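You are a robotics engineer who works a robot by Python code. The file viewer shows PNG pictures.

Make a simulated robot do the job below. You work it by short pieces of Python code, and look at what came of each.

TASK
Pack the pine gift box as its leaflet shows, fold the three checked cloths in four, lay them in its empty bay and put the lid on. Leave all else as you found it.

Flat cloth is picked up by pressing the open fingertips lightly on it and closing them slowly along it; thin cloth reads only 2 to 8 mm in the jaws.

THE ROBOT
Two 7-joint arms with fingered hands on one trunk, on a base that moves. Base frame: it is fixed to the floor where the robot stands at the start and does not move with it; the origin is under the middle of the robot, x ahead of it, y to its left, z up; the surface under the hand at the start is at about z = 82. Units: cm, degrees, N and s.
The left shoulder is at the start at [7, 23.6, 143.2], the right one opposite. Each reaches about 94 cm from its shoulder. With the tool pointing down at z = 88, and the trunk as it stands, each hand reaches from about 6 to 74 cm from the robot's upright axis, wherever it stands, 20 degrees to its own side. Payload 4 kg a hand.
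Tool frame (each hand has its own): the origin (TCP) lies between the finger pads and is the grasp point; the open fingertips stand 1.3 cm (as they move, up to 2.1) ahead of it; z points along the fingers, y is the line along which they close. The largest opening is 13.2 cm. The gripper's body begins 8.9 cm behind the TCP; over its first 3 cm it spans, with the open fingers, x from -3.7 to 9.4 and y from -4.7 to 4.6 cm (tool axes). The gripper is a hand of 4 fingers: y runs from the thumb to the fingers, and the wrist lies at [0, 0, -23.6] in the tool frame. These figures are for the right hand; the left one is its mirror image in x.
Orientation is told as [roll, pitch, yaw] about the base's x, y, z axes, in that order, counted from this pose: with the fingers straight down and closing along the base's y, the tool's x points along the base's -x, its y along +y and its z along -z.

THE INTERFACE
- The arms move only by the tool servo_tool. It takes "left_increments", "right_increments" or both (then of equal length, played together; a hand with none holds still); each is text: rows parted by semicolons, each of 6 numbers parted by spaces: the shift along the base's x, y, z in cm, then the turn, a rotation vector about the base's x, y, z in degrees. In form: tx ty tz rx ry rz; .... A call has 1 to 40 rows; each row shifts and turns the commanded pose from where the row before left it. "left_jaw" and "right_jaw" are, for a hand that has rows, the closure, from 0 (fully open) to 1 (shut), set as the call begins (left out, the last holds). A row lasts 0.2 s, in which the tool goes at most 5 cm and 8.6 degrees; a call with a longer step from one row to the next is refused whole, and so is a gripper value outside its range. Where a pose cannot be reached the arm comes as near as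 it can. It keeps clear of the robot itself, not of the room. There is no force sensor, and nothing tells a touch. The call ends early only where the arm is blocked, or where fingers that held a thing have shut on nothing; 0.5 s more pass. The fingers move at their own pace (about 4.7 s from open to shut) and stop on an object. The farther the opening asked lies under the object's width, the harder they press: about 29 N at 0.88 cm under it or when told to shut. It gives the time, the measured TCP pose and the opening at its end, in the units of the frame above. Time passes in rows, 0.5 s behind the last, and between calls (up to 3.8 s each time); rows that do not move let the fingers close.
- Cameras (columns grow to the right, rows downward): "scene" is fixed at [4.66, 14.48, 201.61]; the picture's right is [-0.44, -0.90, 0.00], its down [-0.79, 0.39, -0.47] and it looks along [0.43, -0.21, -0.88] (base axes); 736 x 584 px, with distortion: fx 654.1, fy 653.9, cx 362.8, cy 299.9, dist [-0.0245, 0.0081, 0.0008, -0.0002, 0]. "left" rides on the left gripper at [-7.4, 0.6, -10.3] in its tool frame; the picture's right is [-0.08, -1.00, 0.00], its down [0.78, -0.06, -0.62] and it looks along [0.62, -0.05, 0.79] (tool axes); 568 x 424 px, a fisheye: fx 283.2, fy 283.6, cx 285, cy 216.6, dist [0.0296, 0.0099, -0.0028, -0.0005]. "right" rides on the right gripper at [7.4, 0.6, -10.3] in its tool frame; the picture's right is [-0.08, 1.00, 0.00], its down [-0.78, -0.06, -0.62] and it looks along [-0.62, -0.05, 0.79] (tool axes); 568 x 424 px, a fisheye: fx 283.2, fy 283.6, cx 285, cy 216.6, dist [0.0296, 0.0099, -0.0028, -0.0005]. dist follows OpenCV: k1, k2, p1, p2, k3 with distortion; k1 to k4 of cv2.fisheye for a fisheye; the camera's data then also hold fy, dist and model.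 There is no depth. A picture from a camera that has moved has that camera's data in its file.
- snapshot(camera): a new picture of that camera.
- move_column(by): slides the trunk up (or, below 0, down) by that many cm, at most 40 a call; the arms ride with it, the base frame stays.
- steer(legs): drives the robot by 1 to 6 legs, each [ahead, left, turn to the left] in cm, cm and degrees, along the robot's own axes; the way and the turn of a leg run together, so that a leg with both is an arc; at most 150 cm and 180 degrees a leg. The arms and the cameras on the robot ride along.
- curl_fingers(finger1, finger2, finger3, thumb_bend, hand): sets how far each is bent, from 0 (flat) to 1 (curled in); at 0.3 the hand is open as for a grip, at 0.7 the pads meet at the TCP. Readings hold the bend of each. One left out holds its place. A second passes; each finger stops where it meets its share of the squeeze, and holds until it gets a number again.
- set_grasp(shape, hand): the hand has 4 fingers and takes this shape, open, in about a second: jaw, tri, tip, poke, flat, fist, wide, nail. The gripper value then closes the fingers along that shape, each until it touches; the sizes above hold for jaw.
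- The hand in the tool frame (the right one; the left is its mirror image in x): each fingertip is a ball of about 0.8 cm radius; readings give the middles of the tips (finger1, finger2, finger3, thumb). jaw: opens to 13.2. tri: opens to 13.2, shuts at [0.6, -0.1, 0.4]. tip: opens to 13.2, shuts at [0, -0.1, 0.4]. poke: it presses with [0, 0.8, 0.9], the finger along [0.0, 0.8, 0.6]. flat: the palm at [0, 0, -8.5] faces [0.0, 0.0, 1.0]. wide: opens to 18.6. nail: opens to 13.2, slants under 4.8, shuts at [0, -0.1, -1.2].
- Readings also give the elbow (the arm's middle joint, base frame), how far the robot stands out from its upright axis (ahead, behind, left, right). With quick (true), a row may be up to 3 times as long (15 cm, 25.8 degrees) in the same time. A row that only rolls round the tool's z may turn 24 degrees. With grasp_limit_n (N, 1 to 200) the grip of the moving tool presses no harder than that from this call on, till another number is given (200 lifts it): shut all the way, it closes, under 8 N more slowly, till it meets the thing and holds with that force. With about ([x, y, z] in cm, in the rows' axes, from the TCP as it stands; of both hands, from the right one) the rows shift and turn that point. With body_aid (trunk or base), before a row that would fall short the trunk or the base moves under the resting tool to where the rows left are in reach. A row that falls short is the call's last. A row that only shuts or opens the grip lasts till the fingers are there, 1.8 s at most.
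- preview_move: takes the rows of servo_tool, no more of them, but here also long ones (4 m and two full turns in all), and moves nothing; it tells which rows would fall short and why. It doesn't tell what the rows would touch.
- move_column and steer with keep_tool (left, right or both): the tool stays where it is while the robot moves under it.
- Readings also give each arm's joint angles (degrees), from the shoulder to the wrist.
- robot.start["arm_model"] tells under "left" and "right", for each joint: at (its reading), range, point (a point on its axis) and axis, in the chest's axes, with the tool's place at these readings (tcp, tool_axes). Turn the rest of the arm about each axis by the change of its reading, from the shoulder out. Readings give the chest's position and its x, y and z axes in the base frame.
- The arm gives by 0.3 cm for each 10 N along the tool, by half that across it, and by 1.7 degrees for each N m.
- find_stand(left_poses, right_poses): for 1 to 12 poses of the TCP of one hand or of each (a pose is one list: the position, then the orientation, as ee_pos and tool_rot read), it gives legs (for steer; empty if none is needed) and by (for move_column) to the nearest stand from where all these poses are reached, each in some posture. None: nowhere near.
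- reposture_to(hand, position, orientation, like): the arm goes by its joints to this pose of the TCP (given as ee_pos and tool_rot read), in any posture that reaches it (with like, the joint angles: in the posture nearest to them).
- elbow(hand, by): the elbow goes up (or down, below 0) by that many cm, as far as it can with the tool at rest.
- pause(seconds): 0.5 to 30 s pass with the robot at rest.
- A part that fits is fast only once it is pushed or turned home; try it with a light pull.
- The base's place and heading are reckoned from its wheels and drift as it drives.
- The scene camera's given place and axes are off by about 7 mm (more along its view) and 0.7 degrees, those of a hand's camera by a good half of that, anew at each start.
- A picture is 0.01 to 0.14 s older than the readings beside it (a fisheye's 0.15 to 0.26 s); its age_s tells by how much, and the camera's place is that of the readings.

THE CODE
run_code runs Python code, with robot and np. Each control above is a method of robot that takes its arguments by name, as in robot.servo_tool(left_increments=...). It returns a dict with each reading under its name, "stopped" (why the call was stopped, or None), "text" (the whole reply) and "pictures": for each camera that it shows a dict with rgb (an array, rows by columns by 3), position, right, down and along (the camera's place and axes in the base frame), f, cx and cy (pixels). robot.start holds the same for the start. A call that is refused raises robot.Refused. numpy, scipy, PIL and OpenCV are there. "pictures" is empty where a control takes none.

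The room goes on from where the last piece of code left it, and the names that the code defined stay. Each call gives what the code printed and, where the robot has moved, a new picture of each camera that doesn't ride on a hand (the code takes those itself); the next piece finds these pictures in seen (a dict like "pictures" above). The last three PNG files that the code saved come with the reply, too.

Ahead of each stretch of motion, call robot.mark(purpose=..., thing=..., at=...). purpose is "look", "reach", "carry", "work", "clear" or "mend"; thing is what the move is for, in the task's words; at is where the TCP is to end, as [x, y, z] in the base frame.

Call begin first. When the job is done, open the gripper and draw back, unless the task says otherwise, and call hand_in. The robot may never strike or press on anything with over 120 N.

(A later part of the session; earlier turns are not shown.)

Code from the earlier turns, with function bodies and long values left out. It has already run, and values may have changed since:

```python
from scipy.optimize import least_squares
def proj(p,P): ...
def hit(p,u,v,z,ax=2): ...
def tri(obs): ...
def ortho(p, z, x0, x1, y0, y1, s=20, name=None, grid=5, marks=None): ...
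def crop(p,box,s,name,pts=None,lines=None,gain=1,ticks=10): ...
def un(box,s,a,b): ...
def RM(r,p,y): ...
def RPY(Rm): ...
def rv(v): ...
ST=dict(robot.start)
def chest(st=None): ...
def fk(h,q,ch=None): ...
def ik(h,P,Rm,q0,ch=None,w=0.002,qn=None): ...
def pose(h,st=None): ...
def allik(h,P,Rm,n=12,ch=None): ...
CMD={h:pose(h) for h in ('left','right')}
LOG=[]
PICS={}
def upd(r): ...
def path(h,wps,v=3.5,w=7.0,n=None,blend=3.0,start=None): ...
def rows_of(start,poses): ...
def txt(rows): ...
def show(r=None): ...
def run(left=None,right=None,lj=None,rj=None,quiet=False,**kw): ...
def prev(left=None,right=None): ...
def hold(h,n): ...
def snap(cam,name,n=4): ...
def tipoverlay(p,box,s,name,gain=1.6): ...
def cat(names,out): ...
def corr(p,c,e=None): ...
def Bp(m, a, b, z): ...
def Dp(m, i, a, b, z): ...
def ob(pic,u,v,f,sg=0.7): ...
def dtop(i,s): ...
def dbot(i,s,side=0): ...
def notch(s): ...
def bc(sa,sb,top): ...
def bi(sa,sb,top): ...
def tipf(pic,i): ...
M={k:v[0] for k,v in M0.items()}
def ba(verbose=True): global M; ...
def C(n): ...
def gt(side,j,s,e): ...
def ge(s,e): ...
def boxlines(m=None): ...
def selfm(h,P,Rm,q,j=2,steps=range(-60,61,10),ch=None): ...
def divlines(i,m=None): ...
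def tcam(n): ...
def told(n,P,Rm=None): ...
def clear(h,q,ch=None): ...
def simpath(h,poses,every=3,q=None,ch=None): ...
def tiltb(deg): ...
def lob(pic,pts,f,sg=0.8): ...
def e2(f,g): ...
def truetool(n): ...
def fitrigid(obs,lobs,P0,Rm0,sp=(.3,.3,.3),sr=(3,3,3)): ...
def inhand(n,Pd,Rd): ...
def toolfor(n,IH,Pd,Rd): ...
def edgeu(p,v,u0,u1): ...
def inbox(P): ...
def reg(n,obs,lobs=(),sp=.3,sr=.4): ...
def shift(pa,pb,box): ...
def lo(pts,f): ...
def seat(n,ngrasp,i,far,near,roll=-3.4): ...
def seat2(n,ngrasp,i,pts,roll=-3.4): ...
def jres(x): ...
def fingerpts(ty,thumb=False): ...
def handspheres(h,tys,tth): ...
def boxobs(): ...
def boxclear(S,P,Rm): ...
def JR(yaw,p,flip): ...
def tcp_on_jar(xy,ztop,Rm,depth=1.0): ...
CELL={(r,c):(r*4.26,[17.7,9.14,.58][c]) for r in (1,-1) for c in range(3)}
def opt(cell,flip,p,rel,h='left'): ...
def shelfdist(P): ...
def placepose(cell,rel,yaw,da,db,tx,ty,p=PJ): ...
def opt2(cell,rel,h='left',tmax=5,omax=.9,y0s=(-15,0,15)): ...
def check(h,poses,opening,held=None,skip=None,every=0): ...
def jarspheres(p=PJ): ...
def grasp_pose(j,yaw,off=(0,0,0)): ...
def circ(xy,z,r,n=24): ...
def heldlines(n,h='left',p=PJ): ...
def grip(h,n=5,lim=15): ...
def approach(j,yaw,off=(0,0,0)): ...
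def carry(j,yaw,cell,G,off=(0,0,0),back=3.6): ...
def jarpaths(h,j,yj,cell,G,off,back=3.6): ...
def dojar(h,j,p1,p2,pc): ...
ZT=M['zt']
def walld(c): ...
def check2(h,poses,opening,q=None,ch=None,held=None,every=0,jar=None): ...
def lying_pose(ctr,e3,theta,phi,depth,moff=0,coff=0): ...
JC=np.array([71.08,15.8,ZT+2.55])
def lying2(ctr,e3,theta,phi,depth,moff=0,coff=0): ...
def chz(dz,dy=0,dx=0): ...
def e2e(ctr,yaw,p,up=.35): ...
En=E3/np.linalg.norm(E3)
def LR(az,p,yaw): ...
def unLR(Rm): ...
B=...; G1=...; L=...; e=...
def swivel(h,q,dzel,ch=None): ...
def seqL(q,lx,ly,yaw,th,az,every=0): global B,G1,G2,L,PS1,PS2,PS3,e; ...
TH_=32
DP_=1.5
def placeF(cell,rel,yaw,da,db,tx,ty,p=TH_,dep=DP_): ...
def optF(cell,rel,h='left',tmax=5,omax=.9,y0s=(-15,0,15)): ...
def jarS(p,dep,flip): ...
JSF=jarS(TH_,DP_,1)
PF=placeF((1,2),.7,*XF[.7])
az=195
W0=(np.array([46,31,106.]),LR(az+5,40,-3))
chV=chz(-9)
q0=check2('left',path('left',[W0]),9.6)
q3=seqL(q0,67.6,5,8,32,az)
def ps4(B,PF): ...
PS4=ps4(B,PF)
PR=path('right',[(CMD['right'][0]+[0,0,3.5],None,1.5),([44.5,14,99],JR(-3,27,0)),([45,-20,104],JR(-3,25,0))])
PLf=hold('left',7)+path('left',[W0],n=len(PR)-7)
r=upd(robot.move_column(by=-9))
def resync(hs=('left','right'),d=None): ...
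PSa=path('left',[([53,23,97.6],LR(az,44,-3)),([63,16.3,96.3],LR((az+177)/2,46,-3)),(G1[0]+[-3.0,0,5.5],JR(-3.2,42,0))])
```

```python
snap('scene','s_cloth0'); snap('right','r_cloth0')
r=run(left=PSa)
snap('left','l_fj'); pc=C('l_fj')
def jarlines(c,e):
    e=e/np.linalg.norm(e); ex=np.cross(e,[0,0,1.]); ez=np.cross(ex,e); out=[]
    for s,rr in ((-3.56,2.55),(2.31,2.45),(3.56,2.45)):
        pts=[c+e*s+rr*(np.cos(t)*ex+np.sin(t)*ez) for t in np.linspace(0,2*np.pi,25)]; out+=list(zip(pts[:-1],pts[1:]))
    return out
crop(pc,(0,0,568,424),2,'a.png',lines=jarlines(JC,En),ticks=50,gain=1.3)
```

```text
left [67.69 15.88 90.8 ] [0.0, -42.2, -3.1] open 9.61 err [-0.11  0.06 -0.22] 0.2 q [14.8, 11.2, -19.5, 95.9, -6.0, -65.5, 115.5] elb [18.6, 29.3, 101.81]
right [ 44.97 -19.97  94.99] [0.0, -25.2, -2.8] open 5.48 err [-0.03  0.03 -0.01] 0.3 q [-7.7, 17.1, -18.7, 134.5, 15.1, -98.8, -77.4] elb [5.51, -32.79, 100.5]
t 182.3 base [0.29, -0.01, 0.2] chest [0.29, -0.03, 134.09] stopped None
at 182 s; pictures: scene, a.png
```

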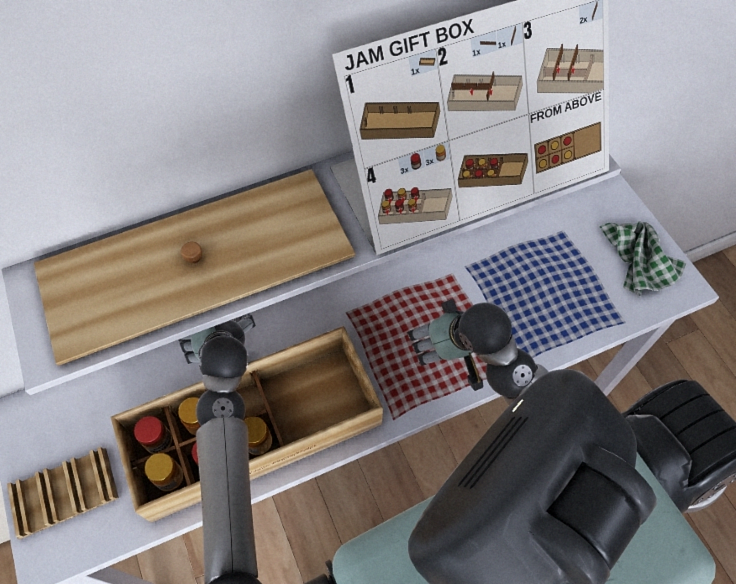

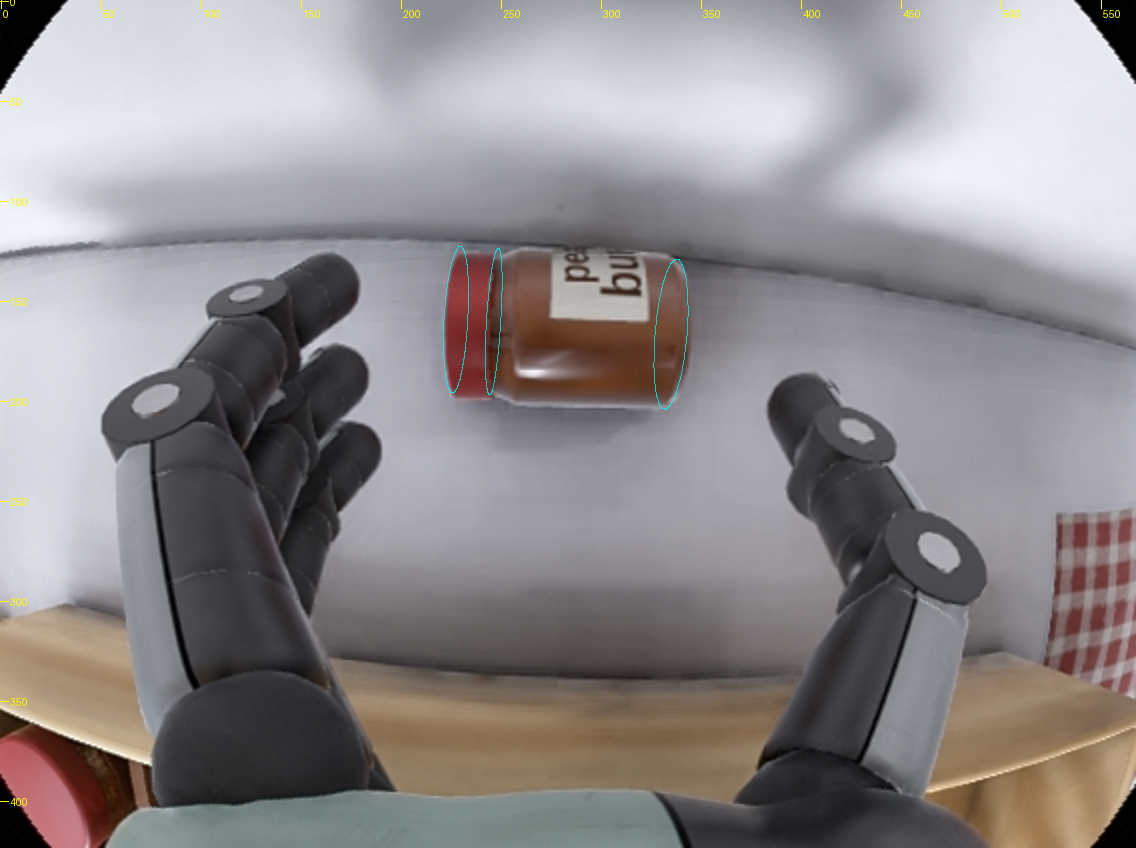

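```python
G1=e2e(JC+[-.08,0,0],-2.6,38,up=.3)
ps=path('left',[(G1[0]+[-1.2,0,2.5],JR(-2.8,39,0),2),(G1[0],G1[1],1.3)],blend=2)
run(left=ps,quiet=True)
r=run(left=hold('left',6),lj=1.0,grasp_limit_n=16); print(ST['left_fingertips'])
snap('left','l_fj2'); crop(C('l_fj2'),(0,0,568,424),2,'a.png',lines=jarlines(JC,En),ticks=50,gain=1.3)
```

```text
left [70.63 15.83 85.24] [-0.1, -38.3, -2.7] open 6.71 err [-0.09  0.02 -0.23] 0.3 q [19.9, 8.1, -19.2, 80.9, -5.8, -59.9, 113.7] elb [21.5, 27.4, 102.7]
right [ 44.98 -19.98  94.99] [0.0, -25.2, -2.8] open 5.48 err [-0.02  0.02 -0.01] 0.3 q [-7.7, 17.1, -18.7, 134.6, 15.1, -98.8, -77.4] elb [5.51, -32.79, 100.5]
t 187.0 base [0.29, -0.01, 0.2] chest [0.32, -0.04, 134.09] stopped None
[[-2.34, 4.13, 0.49], [-0.03, 4.14, 0.51], [2.26, 4.03, 0.48], [-0.02, -4.48, 0.32]]
at 187 s; pictures: scene, a.png
```

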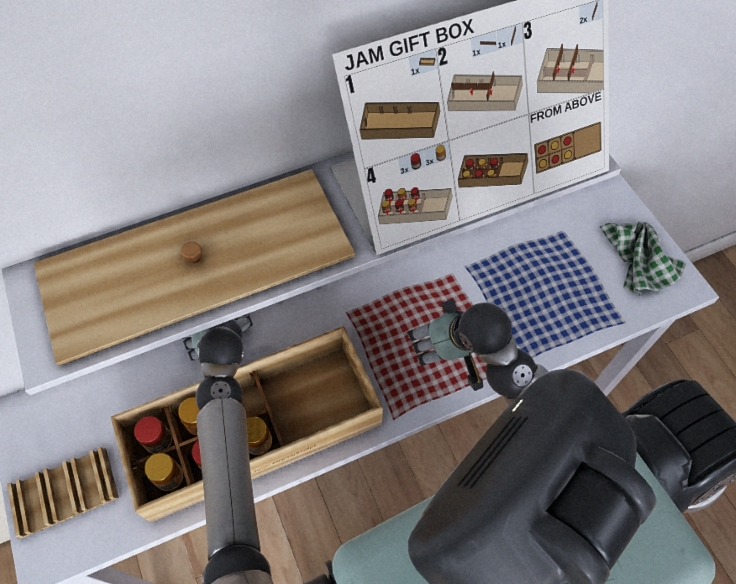

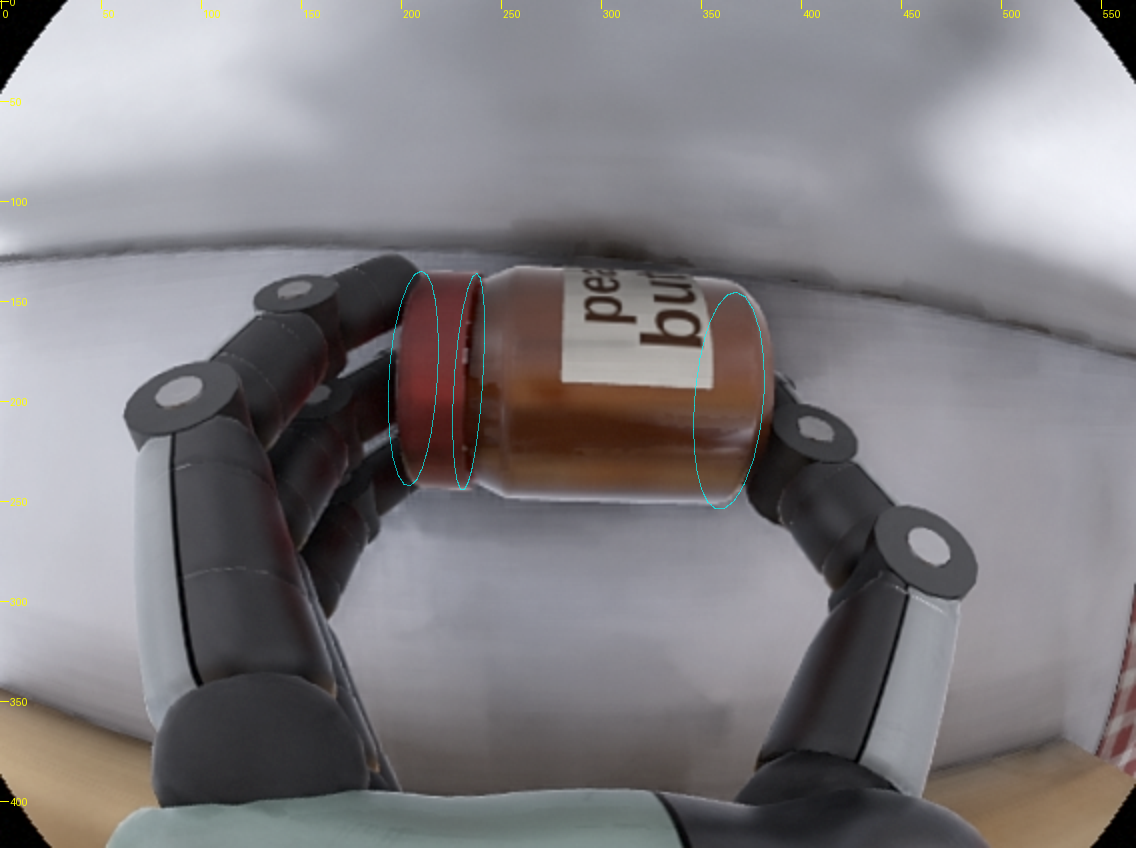

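```python
G2=e2e(L,7,36,up=.3)
robot.mark(purpose='mend',thing='fallen red jar',at=list(np.round(G2[0],1)))
ps=path('left',[(G1[0]+[-.6,0,1.3],None,1.2),(G2[0]+[0,0,1.3],G2[1],2.5),(G2[0],G2[1],.8)],blend=2)
check2('left',ps,7.0)
r=run(left=ps); print(ST['left_fingertips'])
snap('left','l_fj3'); crop(C('l_fj3'),(0,0,568,424),2,'a.png',lines=jarlines(L,e),ticks=50,gain=1.3)
```

```text
{'shelf': (5.7, 5), 'box': (0.4, 9), 'wall': (1.6, 0), 'table': (0.7, 9), 'jars': (6.6, 0), 'ik': (0.0, 9), 'q6': (71, 7), 'lim': (27.8, 8)}
left [67.29  5.07 85.33] [-0.3, -36.2, 7.0] open 6.71 err [-0.05  0.1  -0.15] 0.4 q [25.9, 4.9, -43.7, 78.6, 18.1, -69.5, 122.6] elb [24.19, 24.41, 103.82]
right [ 44.98 -20.01  94.98] [0.0, -25.2, -2.8] open 5.48 err [-0.02 -0.01 -0.02] 0.3 q [-7.7, 17.1, -18.7, 134.6, 15.1, -98.9, -77.4] elb [5.51, -32.79, 100.5]
t 190.1 base [0.29, -0.01, 0.2] chest [0.34, -0.08, 134.07] stopped None
[[-2.34, 4.13, 0.49], [-0.05, 4.04, 0.5], [2.26, 4.03, 0.48], [-0.02, -4.48, 0.32]]
at 190 s; pictures: scene, a.png
```

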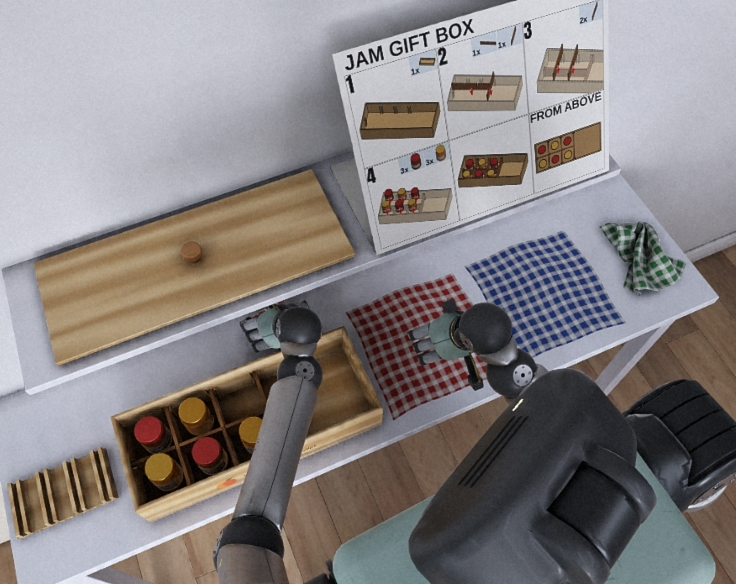

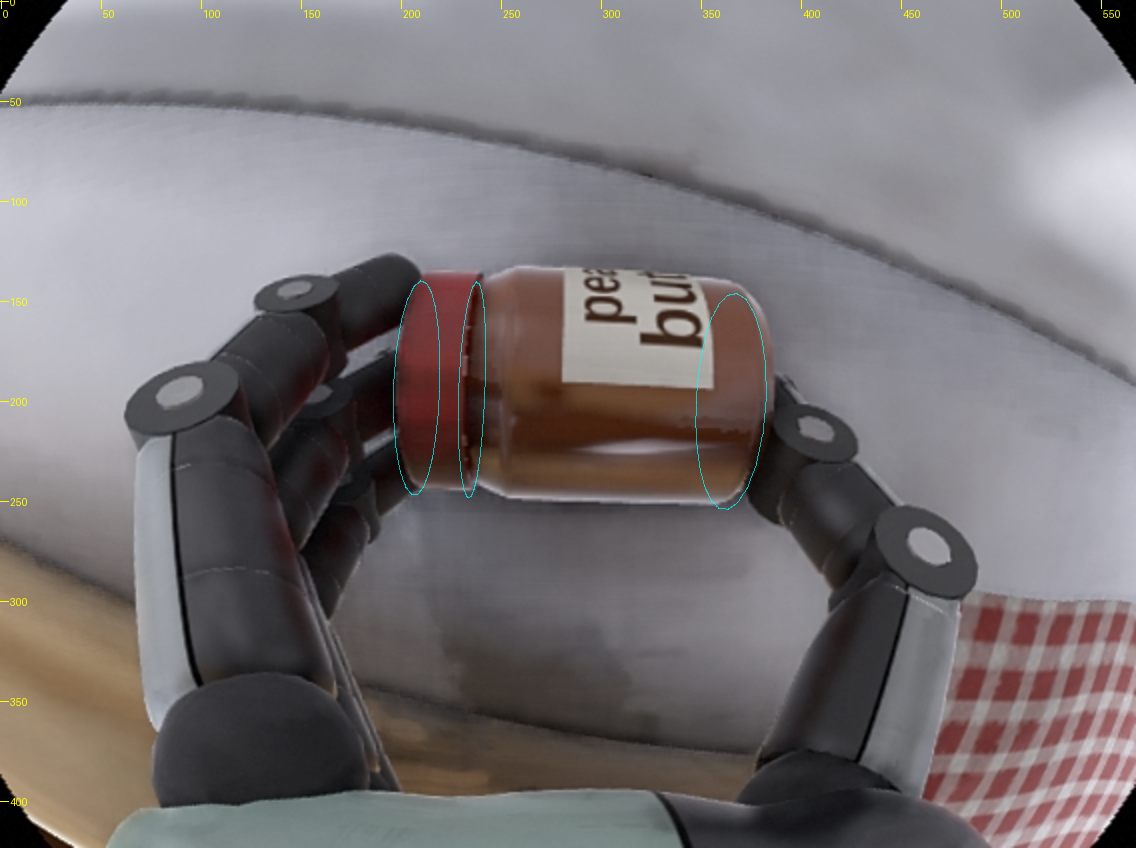

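```python
run(left=hold('left',4),lj=0.385,quiet=True); print(ST['left_opening'])
e=rv([0,0,7])@np.array([0,1.,0]); B=lying_pose(L,e,32,12,1.5,moff=.1)
robot.mark(purpose='mend',thing='fallen red jar',at=list(np.round(B[0],1)))
ps=path('left',[(G2[0]+[-.5,0,2.5],None,1.5),(G2[0]+[-1.3,0,4.8],LR(180,43,2)),(L+e*2+[-.5,0,6.2],LR(135,48,-42)),(B[0]-B[1]@[0,0,2.2]+[0,0,2.2],B[1])])
check2('left',ps,8.1,jar=(L,e))
r=run(left=ps)
snap('left','l_fj4'); crop(C('l_fj4'),(0,0,568,424),2,'a.png',lines=jarlines(L,e),ticks=50,gain=1.3)
```

```text
7.99
{'shelf': (4.4, 3), 'box': (0.6, 0), 'wall': (2.0, 12), 'table': (0.9, 0), 'jars': (5.0, 17), 'lying': (0.4, 0), 'ik': (0.0, 18), 'q6': (72, 2), 'lim': (8.7, 18)}
left [66.73  9.31 88.26] [21.1, -56.2, -100.9] open 7.99 err [-0.03  0.07 -0.23] 0.5 q [45.7, 15.0, -13.0, 32.2, -76.7, -9.1, 67.0] elb [33.18, 31.91, 112.8]
right [ 44.98 -19.95  94.99] [0.0, -25.2, -2.8] open 5.48 err [-0.02  0.05 -0.01] 0.3 q [-7.7, 17.2, -18.7, 134.6, 15.1, -98.8, -77.3] elb [5.48, -32.8, 100.61]
t 196.8 base [0.29, -0.01, 0.2] chest [0.35, 0.02, 134.12] stopped None
at 197 s; pictures: scene, a.png
```

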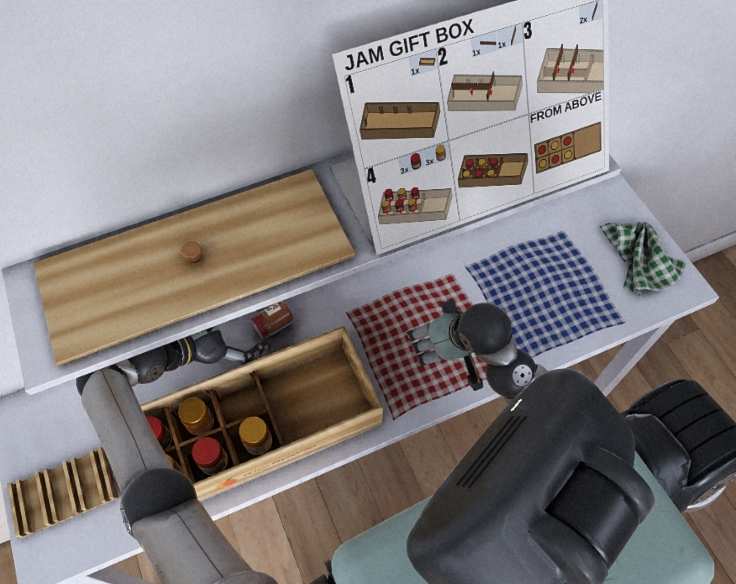

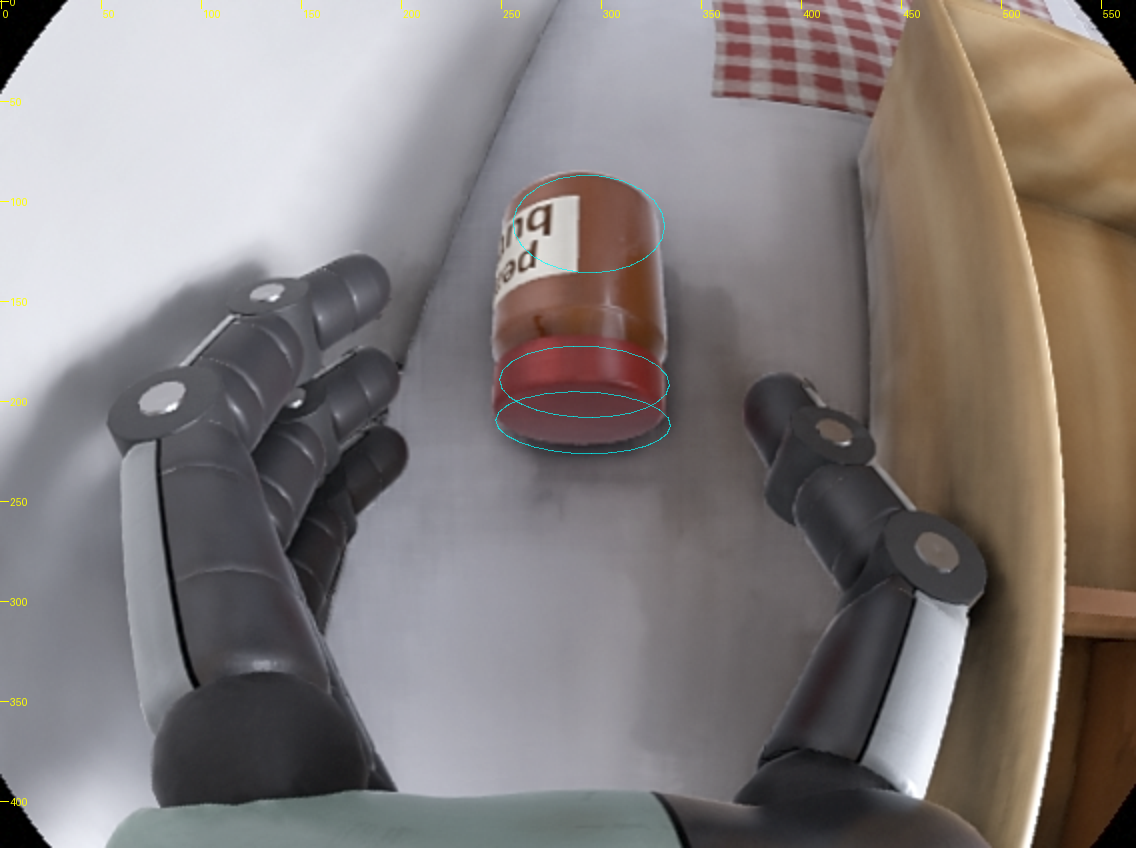

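```python
L=L+[.13,-.2,0]; B=lying_pose(L,e,32,12,1.55,moff=.15)
ps=path('left',[(B[0]-B[1]@[0,0,.6]+[0,0,.8],B[1],1.5),(B[0],B[1],1.0)],blend=2)
check2('left',ps,8.0,jar=(L,e))
run(left=ps)
ok=grip('left',n=8,lim=18); print(ok); show()
snap('left','l_fj5'); crop(C('l_fj5'),(0,0,568,424),2,'a.png',lines=jarlines(L,e),ticks=50,gain=1.3)
```

```text
{'shelf': (3.3, 4), 'box': (1.3, 0), 'wall': (1.4, 4), 'table': (0.7, 5), 'jars': (5.0, 0), 'lying': (1.4, 3), 'ik': (0.0, 5), 'q6': (19, 5), 'lim': (8.1, 0)}
left [67.4   7.33 84.88] [21.0, -56.3, -100.9] open 7.99 err [ 0.04  0.17 -0.31] 0.6 q [55.0, 12.8, -43.3, 16.7, -66.8, 18.0, 69.6] elb [36.38, 29.2, 116.21]
right [ 44.99 -19.97  94.98] [0.0, -25.2, -2.8] open 5.48 err [-0.01  0.03 -0.02] 0.3 q [-7.7, 17.2, -18.7, 134.8, 15.1, -99.0, -77.3] elb [5.51, -32.8, 100.51]
t 198.6 base [0.29, -0.01, 0.2] chest [0.41, -0.01, 134.02] stopped None
grip 3.85 [[-2.25, 2.62, 0.54], [-0.02, 2.98, 0.41], [2.29, 1.99, 0.58], [-0.06, -3.12, 0.27]]
True
left [67.6   7.29 85.08] [22.0, -56.3, -101.6] open 3.85 err [ 0.24  0.13 -0.11] 0.3 q [55.0, 12.8, -42.9, 16.9, -66.6, 17.9, 69.3] elb [36.38, 29.2, 116.21]
right [ 44.97 -19.96  95.  ] [0.0, -25.2, -2.8] open 5.48 err [-0.03  0.04  0.  ] 0.3 q [-7.7, 17.2, -18.7, 134.7, 15.1, -99.0, -77.3] elb [5.51, -32.8, 100.51]
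t 203.7 base [0.29, -0.01, 0.2] chest [0.36, 0.0, 134.02] stopped None
at 204 s; pictures: scene, a.png
```

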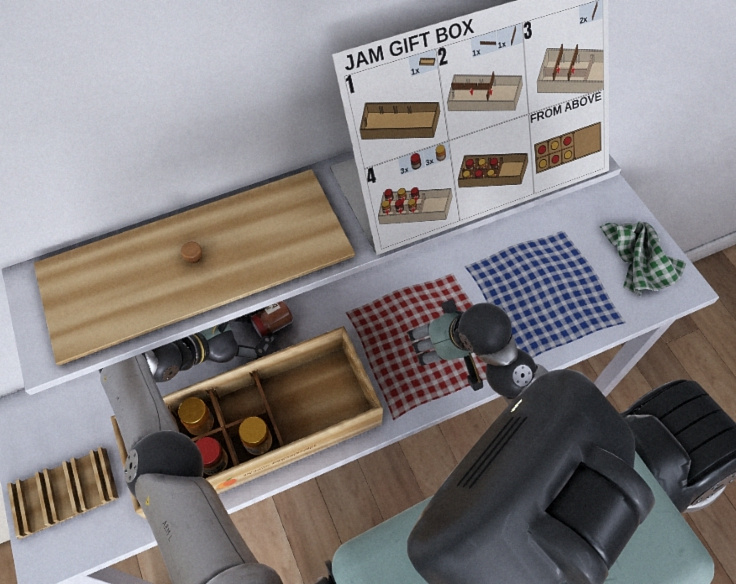

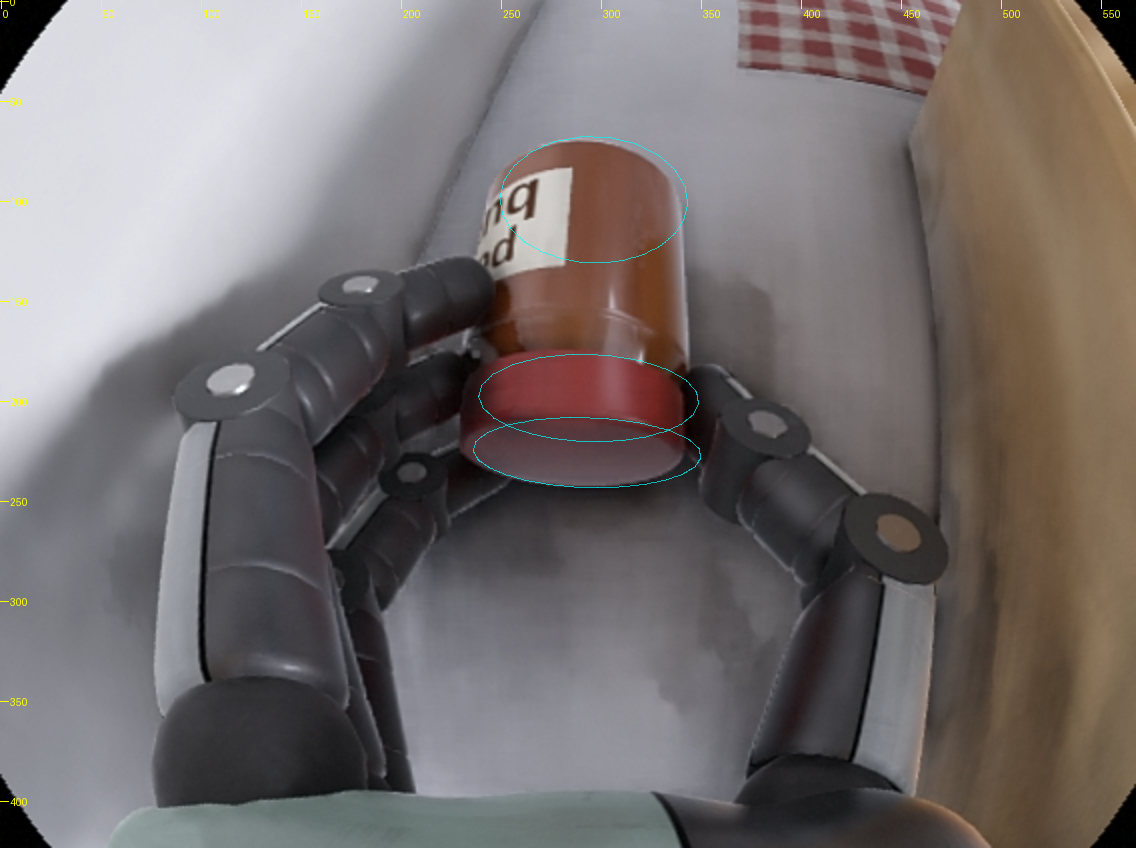

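```python
robot.mark(purpose='carry',thing='red jar to its cell',at=list(np.round(PF[0],1)))
PS4=path('left',[(B[0]+[0,0,3],None,1.0),([65.8,8.5,93.5],LR(122,61,-100)),([60.5,11.5,97.5],LR(148,58,-130)),(PF[0]+[1,-1,9.3],LR(162,42,-180)),(PF[0]+[0,0,7.5],PF[1],2)])
check2('left',PS4,4.4,held=JSF)
run(left=PS4[:4]); print(ST['left_fingertips'])
def heldF(n):
    P,Rm=PICS[n]['tool']; ax=Rm@JR(0,TH_,1).T@np.array([0,0,1.]); return jarlines(P+Rm@[0,0,.45]+ax*(DP_-3.56),ax)
snap('left','l_fj6'); crop(C('l_fj6'),(0,0,568,424),2,'a.png',lines=heldF('l_fj6'),ticks=50,gain=1.3)
```

```text
{'shelf': (3.7, 0), 'box': (0.8, 7), 'wall': (2.4, 0), 'table': (0.8, 0), 'jars': (5.8, 29), 'held': (0.6, 0), 'ik': (0.0, 29), 'q6': (49, 23), 'lim': (0.2, 29)}
left [67.19  7.33 87.3 ] [22.4, -56.1, -102.0] open 3.83 err [-0.11  0.12 -0.33] 0.7 q [47.8, 18.3, -35.1, 36.5, -67.2, 8.7, 77.1] elb [33.49, 32.81, 113.4]
right [ 44.96 -19.93  95.01] [0.0, -25.2, -2.8] open 5.48 err [-0.04  0.07  0.01] 0.3 q [-7.7, 17.2, -18.7, 134.7, 15.1, -98.9, -77.3] elb [5.51, -32.8, 100.51]
t 205.0 base [0.29, -0.01, 0.2] chest [0.38, 0.04, 134.06] stopped None
[[-2.3, 2.36, 0.5], [0.04, 2.85, 0.46], [2.35, 1.78, 0.61], [-0.06, -3.12, 0.27]]
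at 205 s; pictures: scene, a.png
```

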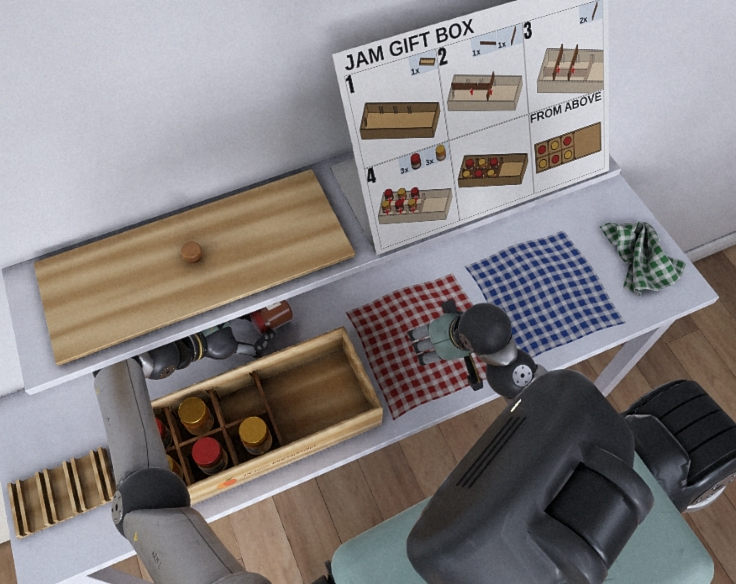

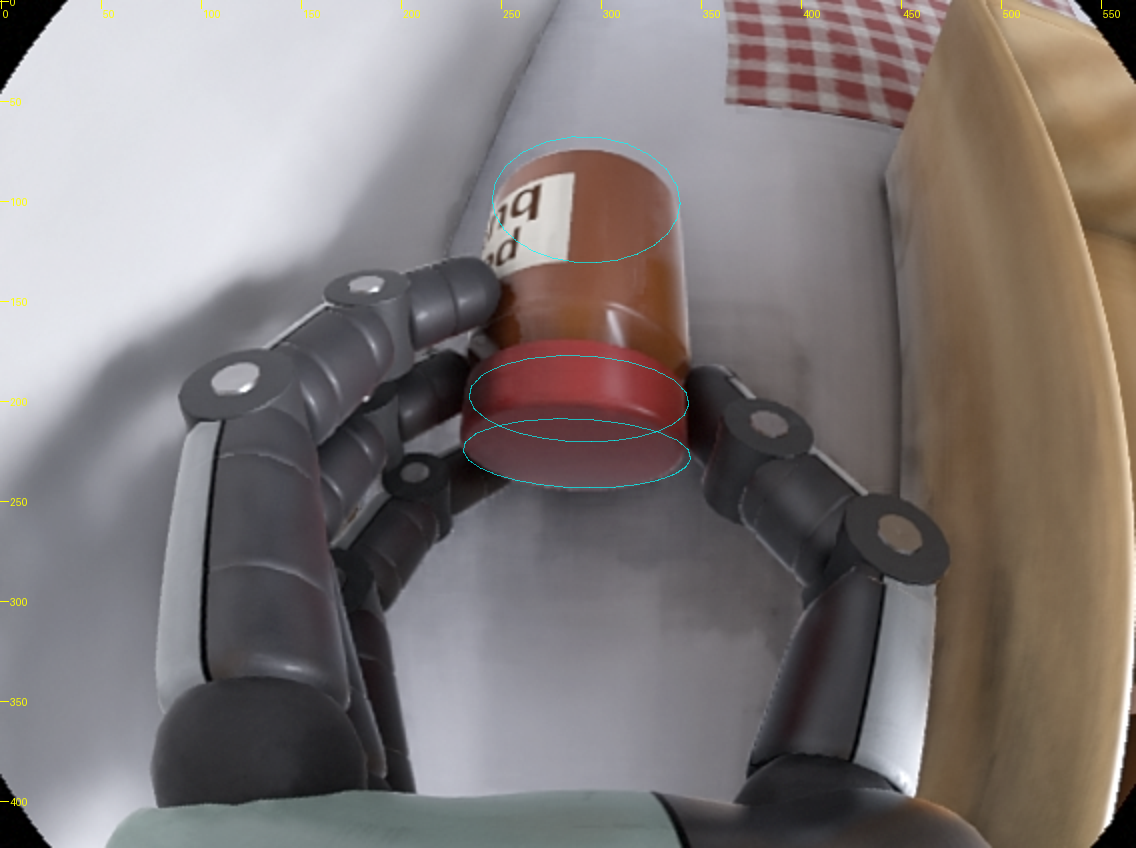

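```python
ps=path('left',[([66,8.5,93.5],LR(122,60,-102),2.5),([60.8,11.5,98],LR(148,55,-130)),(PF[0]+[.5,-.5,9.0],LR(166,34,-185))],w=7.5)
check2('left',ps,4.4,held=jarS(25,1.5,1),every=3)
run(left=ps); print(ST['left_fingertips'])
snap('left','l_fj7'); crop(C('l_fj7'),(0,0,568,424),2,'a.png',lines=heldF('l_fj7'),ticks=50,gain=1.3)
```

```text
0 [67.24  7.28 87.92] [ 46.  19. -34.  40. -66.   7.  78.] fa0.25 {'shelf': 4.2, 'box': 1.6, 'wall': 2.5, 'table': 3.5, 'lim': 17.9, 'jars': 6.1, 'held': 2.6}
3 [66.29  8.19 91.96] [ 32.  27. -28.  72. -56.  -4.  79.] j5 {'shelf': 3.7, 'box': 0.9, 'wall': 3.7, 'table': 6.9, 'lim': 27.6, 'jars': 6.4, 'held': 4.2}
6 [64.15  9.57 95.1 ] [ 25.  34. -29.  94. -48. -18.  71.] j6 {'shelf': 3.6, 'box': 1.5, 'wall': 6.4, 'table': 9.4, 'lim': 36.5, 'jars': 8.2, 'held': 4.9}
9 [61.59 11.06 97.29] [ 21.  40. -32. 109. -39. -32.  58.] j6 {'shelf': 5.0, 'box': 2.9, 'wall': 9.3, 'table': 11.3, 'lim': 35.2, 'jars': 8.7, 'held': 4.1}
12 [59.34 12.78 98.23] [ 25.  44. -36. 115. -45. -39.  49.] hb1.52.3 {'shelf': 4.0, 'box': 3.8, 'wall': 11.9, 'table': 12.6, 'lim': 29.1, 'jars': 7.8, 'held': 2.0}
15 [57.23 14.62 98.57] [ 34.  46. -40. 117. -62. -43.  46.] hb1.52.3 {'shelf': 3.1, 'box': 4.9, 'wall': 14.3, 'table': 13.7, 'lim': 22.2, 'jars': 8.1, 'held': 1.1}
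18 [55.24 16.35 98.88] [ 42.  45. -46. 119. -78. -47.  45.] hb1.52.3 {'shelf': 3.6, 'box': 6.4, 'wall': 16.9, 'table': 14.6, 'lim': 5.7, 'jars': 7.9, 'held': 1.8}
20 [54.78 16.76 98.95] [ 44.  44. -47. 120. -82. -48.  45.] hb1.52.3 {'shelf': 3.9, 'box': 6.7, 'wall': 17.5, 'table': 14.5, 'lim': 1.7, 'jars': 7.9, 'held': 2.0}
{'shelf': (3.1, 4), 'box': (0.9, 3), 'wall': (2.5, 0), 'table': (3.5, 0), 'jars': (6.0, 1), 'held': (1.1, 15), 'ik': (0.0, 20), 'q6': (48, 20), 'lim': (1.7, 20)}
left [54.6  16.8  98.68] [6.0, 32.9, 177.0] open 3.81 err [-0.18  0.04 -0.27] 0.7 q [50.3, 47.0, -56.3, 120.9, -78.8, -45.9, 48.6] elb [27.71, 47.21, 119.01]
right [ 44.99 -19.92  95.  ] [0.0, -25.2, -2.8] open 5.48 err [-0.01  0.08  0.  ] 0.3 q [-7.6, 17.1, -18.7, 134.7, 15.1, -99.0, -77.4] elb [5.59, -32.79, 100.39]
t 209.8 base [0.29, -0.01, 0.2] chest [0.35, 0.05, 133.99] stopped None
[[-2.3, 2.36, 0.5], [0.04, 2.85, 0.46], [2.28, 1.81, 0.59], [-0.06, -3.12, 0.27]]
at 210 s; pictures: scene, a.png
```

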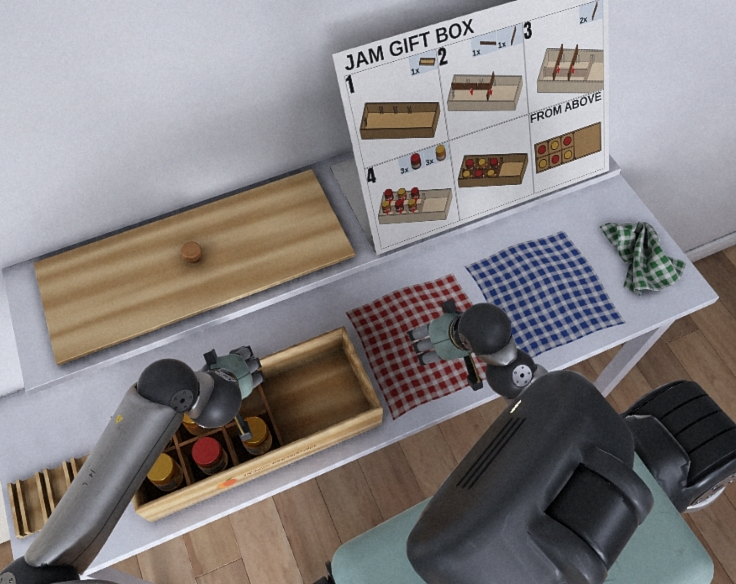

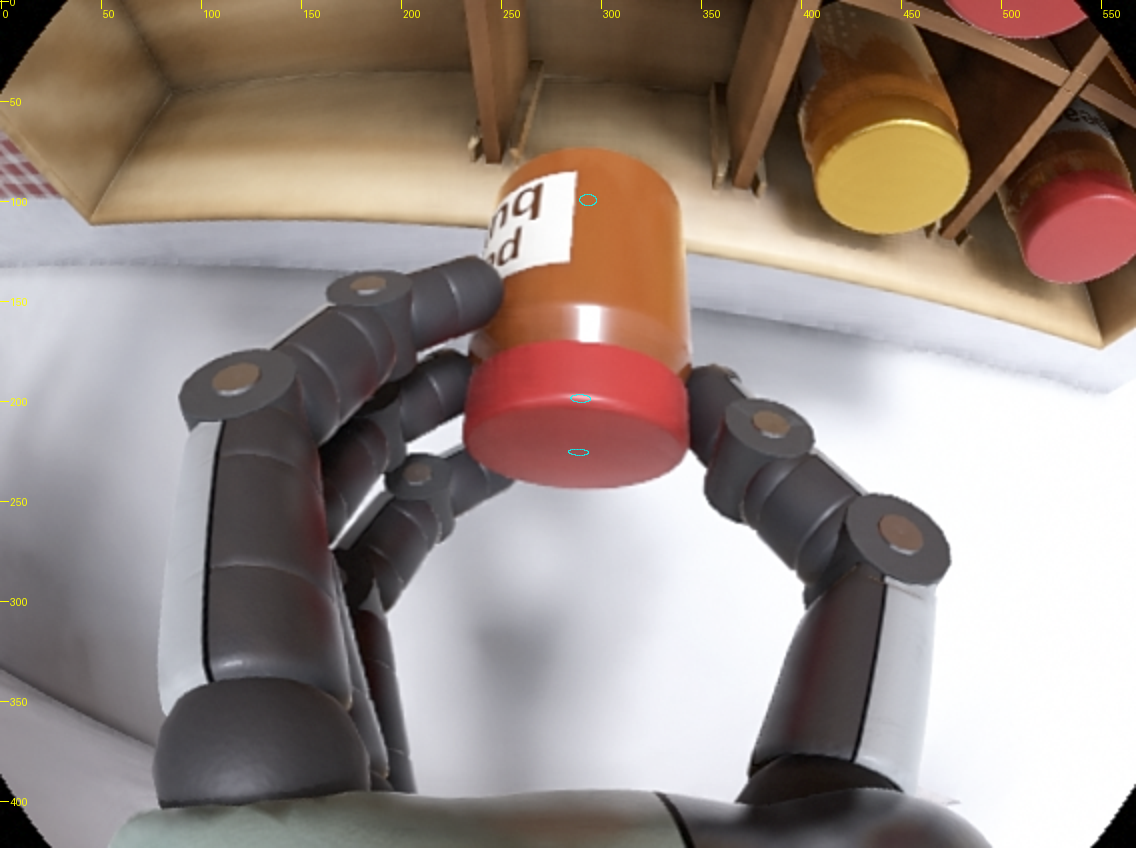

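```python
def jarlines(c,e):
    e=e/np.linalg.norm(e); ex=np.cross(e,[0.3,0.5,1.]); ex/=np.linalg.norm(ex); ez=np.cross(ex,e); out=[]
    for s,rr in ((-3.46,2.45),(2.31,2.45),(3.56,2.45)):
        pts=[c+e*s+rr*(np.cos(t)*ex+np.sin(t)*ez) for t in np.linspace(0,2*np.pi,25)]; out+=list(zip(pts[:-1],pts[1:]))
    return out
pc=C('l_fj7'); P,Rm=PICS['l_fj7']['tool']
def jp(th,dep,off):
    Rj=JR(0,th,1).T; ax=Rm@Rj@np.array([0,0,1.]); return P+Rm@[0,0,.45]+ax*(dep-3.56)+Rm@Rj@np.array([off,0,0]),ax
def sil(th,dep,off):
    c,ax=jp(th,dep,off); ls=jarlines(c,ax); v=proj(pc,np.array([l[0] for l in ls]))[:,1].reshape(3,24)
    return np.array([v[0].min(),v[1].min(),v[2].min(),v[2].max()])
s=least_squares(lambda x:sil(*x)-np.array([74,170.5,201.5,243.5]),[25,1.5,0]); print(s.x,s.fun)
c,ax=jp(*s.x); print(inbox(c),ax)
crop(pc,(100,0,500,300),3,'a.png',lines=jarlines(c,ax)+boxlines(M) if False else jarlines(c,ax),ticks=20,gain=1.0)
TH_,DP_,OF_=s.x
def placeF(cell,rel,yaw,da,db,tx,ty):
    a,b=CELL[cell]; T=rv([tx,ty,0]); Rm=T@JR(M['byaw']+yaw,TH_,1)
    base=Bp(M,a+da,b+db,M['ft']+rel+2.55*np.radians(np.hypot(tx,ty))); return base+T@[0,0,7.12-DP_]-Rm@[0,0,.45]-T@rv([0,0,M['byaw']+yaw])@np.array([OF_,0,0]),Rm
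XF={rel:optF((1,2),rel) for rel in (.3,.5,.8)}
```

```text
[28.06  1.47  0.24] [-0.18  0.66 -0.57  0.09]
[ 5.91 -0.01 13.99] [-0.08  0.1   0.99]
(1, 2) left 0.3 [-21.95   0.42   0.32   4.02   2.97] clear 0.27 0.15
(1, 2) left 0.5 [-15.58   0.45   0.67   4.73   1.62] clear 0.35 0.3
(1, 2) left 0.8 [-17.     0.24   0.16   2.32   3.42] clear 0.55 0.45
at 210 s; pictures: a.png
```

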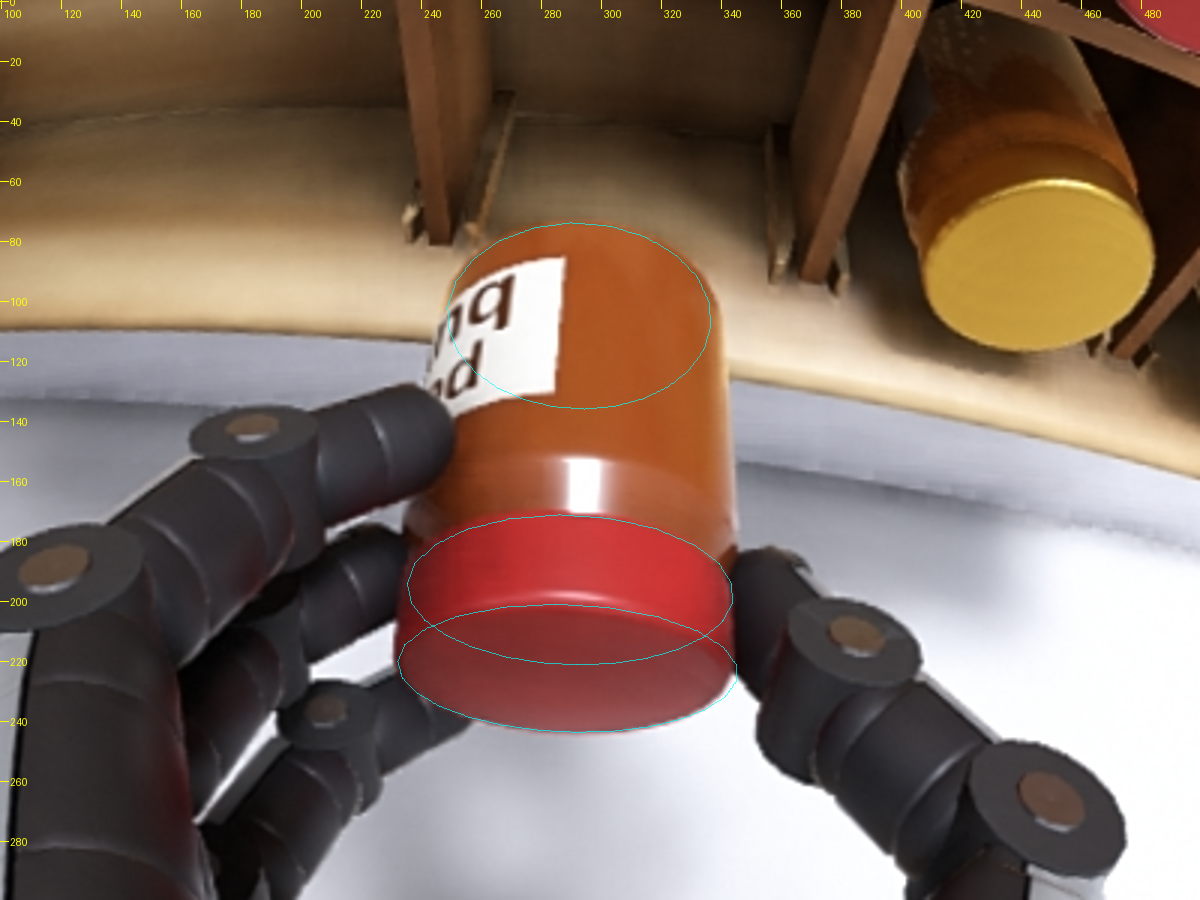

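```python
PF=placeF((1,2),.8,*XF[.8]); PF=(PF[0]+[.1,0,0],PF[1]); print(PF[0],unLR(PF[1]))
ps=path('left',[(PF[0]+[0,0,6],PF[1],2),(PF[0]+[0,0,1.5],PF[1],1.6),(PF[0],PF[1],.8)],blend=2)
check2('left',ps,4.4,held=jarS(28,1.5,1),every=3)
run(left=ps); print(ST['left_fingertips'])
snap('left','l_fj8'); crop(C('l_fj8'),(0,0,568,424),2,'a.png',ticks=50,gain=1.4)
```

```text
[53.91 17.25 90.08] [161.9  24.1 159.4]
0 [54.71 16.8  98.72] [ 50.  47. -56. 120. -78. -45.  46.] hb1.52.3 {'shelf': 4.0, 'box': 6.6, 'wall': 17.7, 'table': 14.2, 'lim': 6.2, 'jars': 7.7, 'held': 1.8}
3 [53.97 17.22 95.79] [ 52.  45. -58. 114. -81. -38.  33.] fl {'shelf': 4.2, 'box': 4.2, 'wall': 19.0, 'table': 11.3, 'lim': 2.6, 'jars': 4.6, 'held': 1.2}
6 [53.91 17.25 91.67] [ 48.  45. -60. 110. -74. -41.  25.] j5 {'shelf': 4.3, 'box': 1.6, 'wall': 19.1, 'table': 7.2, 'lim': 10.0, 'jars': 2.1, 'held': 1.1}
9 [53.91 17.25 90.08] [ 47.  45. -61. 108. -71. -42.  22.] j5 {'shelf': 4.4, 'box': 0.6, 'wall': 19.1, 'table': 5.6, 'lim': 13.5, 'jars': 1.3, 'held': 0.9}
{'shelf': (4.0, 0), 'box': (0.6, 9), 'wall': (17.7, 0), 'table': (5.6, 9), 'jars': (1.3, 9), 'held': (0.8, 2), 'ik': (0.0, 9), 'q6': (45, 0), 'lim': (2.6, 3)}
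left [53.79 17.27 89.82] [-1.2, 23.8, 159.6] open 3.81 err [-0.12  0.02 -0.26] 0.5 q [57.0, 47.2, -75.6, 109.8, -64.5, -38.4, 26.9] elb [29.0, 46.99, 120.71]
right [ 44.96 -19.93  94.99] [0.0, -25.2, -2.8] open 5.48 err [-0.04  0.07 -0.01] 0.3 q [-7.7, 17.1, -18.7, 134.6, 15.1, -98.8, -77.4] elb [5.48, -32.8, 100.5]
t 212.1 base [0.29, -0.01, 0.2] chest [0.34, 0.05, 134.08] stopped None
[[-2.3, 2.36, 0.5], [0.04, 2.85, 0.46], [2.23, 1.94, 0.63], [-0.06, -3.12, 0.27]]
at 212 s; pictures: scene, a.png
```

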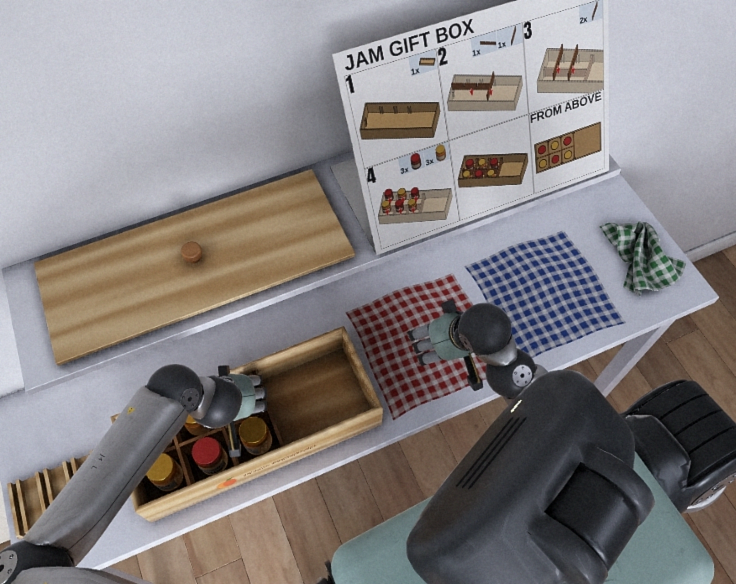

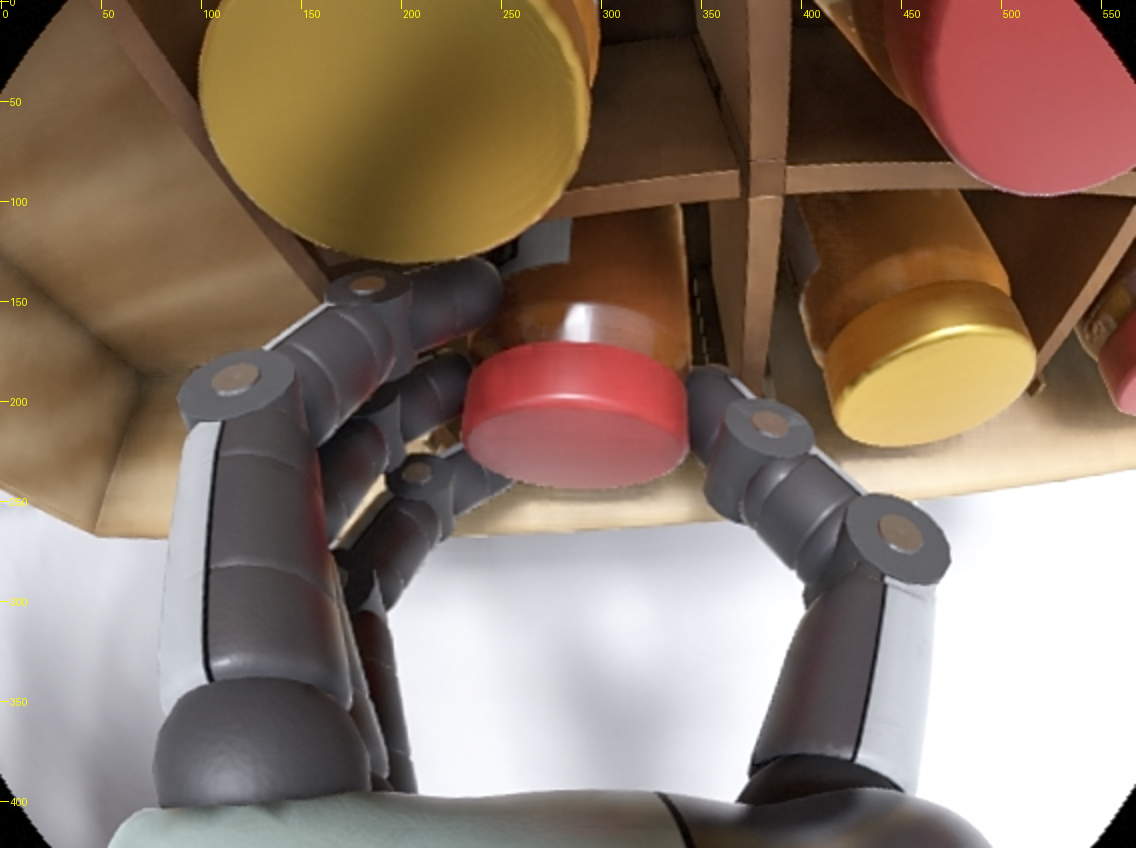

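```python
robot.mark(purpose='clear',thing='red jar',at=list(np.round(PF[0]+[0,0,4],1)))
run(left=hold('left',4),lj=0.59); print(ST['left_fingertips'])
snap('left','l_fj9'); crop(C('l_fj9'),(0,0,568,424),2,'a.png',ticks=50,gain=1.4)
sc=C('s_cloth0')
ortho(sc,ZT+.15,30,70,-86,-2,s=16,name='b.png',grid=5)
```

```text
left [53.7  16.94 89.94] [-1.1, 23.9, 159.5] open 5.7 err [-0.21 -0.31 -0.14] 0.3 q [57.0, 47.1, -75.6, 110.0, -64.6, -38.4, 27.0] elb [29.01, 46.9, 120.7]
right [ 44.93 -20.01  94.99] [0.0, -25.2, -2.8] open 5.48 err [-0.07 -0.01 -0.01] 0.3 q [-7.7, 17.1, -18.7, 134.6, 15.1, -98.8, -77.4] elb [5.48, -32.8, 100.5]
t 214.2 base [0.29, -0.01, 0.2] chest [0.26, -0.05, 134.09] stopped None
[[-2.34, 3.49, 0.53], [-0.06, 3.5, 0.44], [2.36, 3.44, 0.56], [-0.01, -3.8, 0.32]]
at 214 s; pictures: scene, a.png, b.png
```

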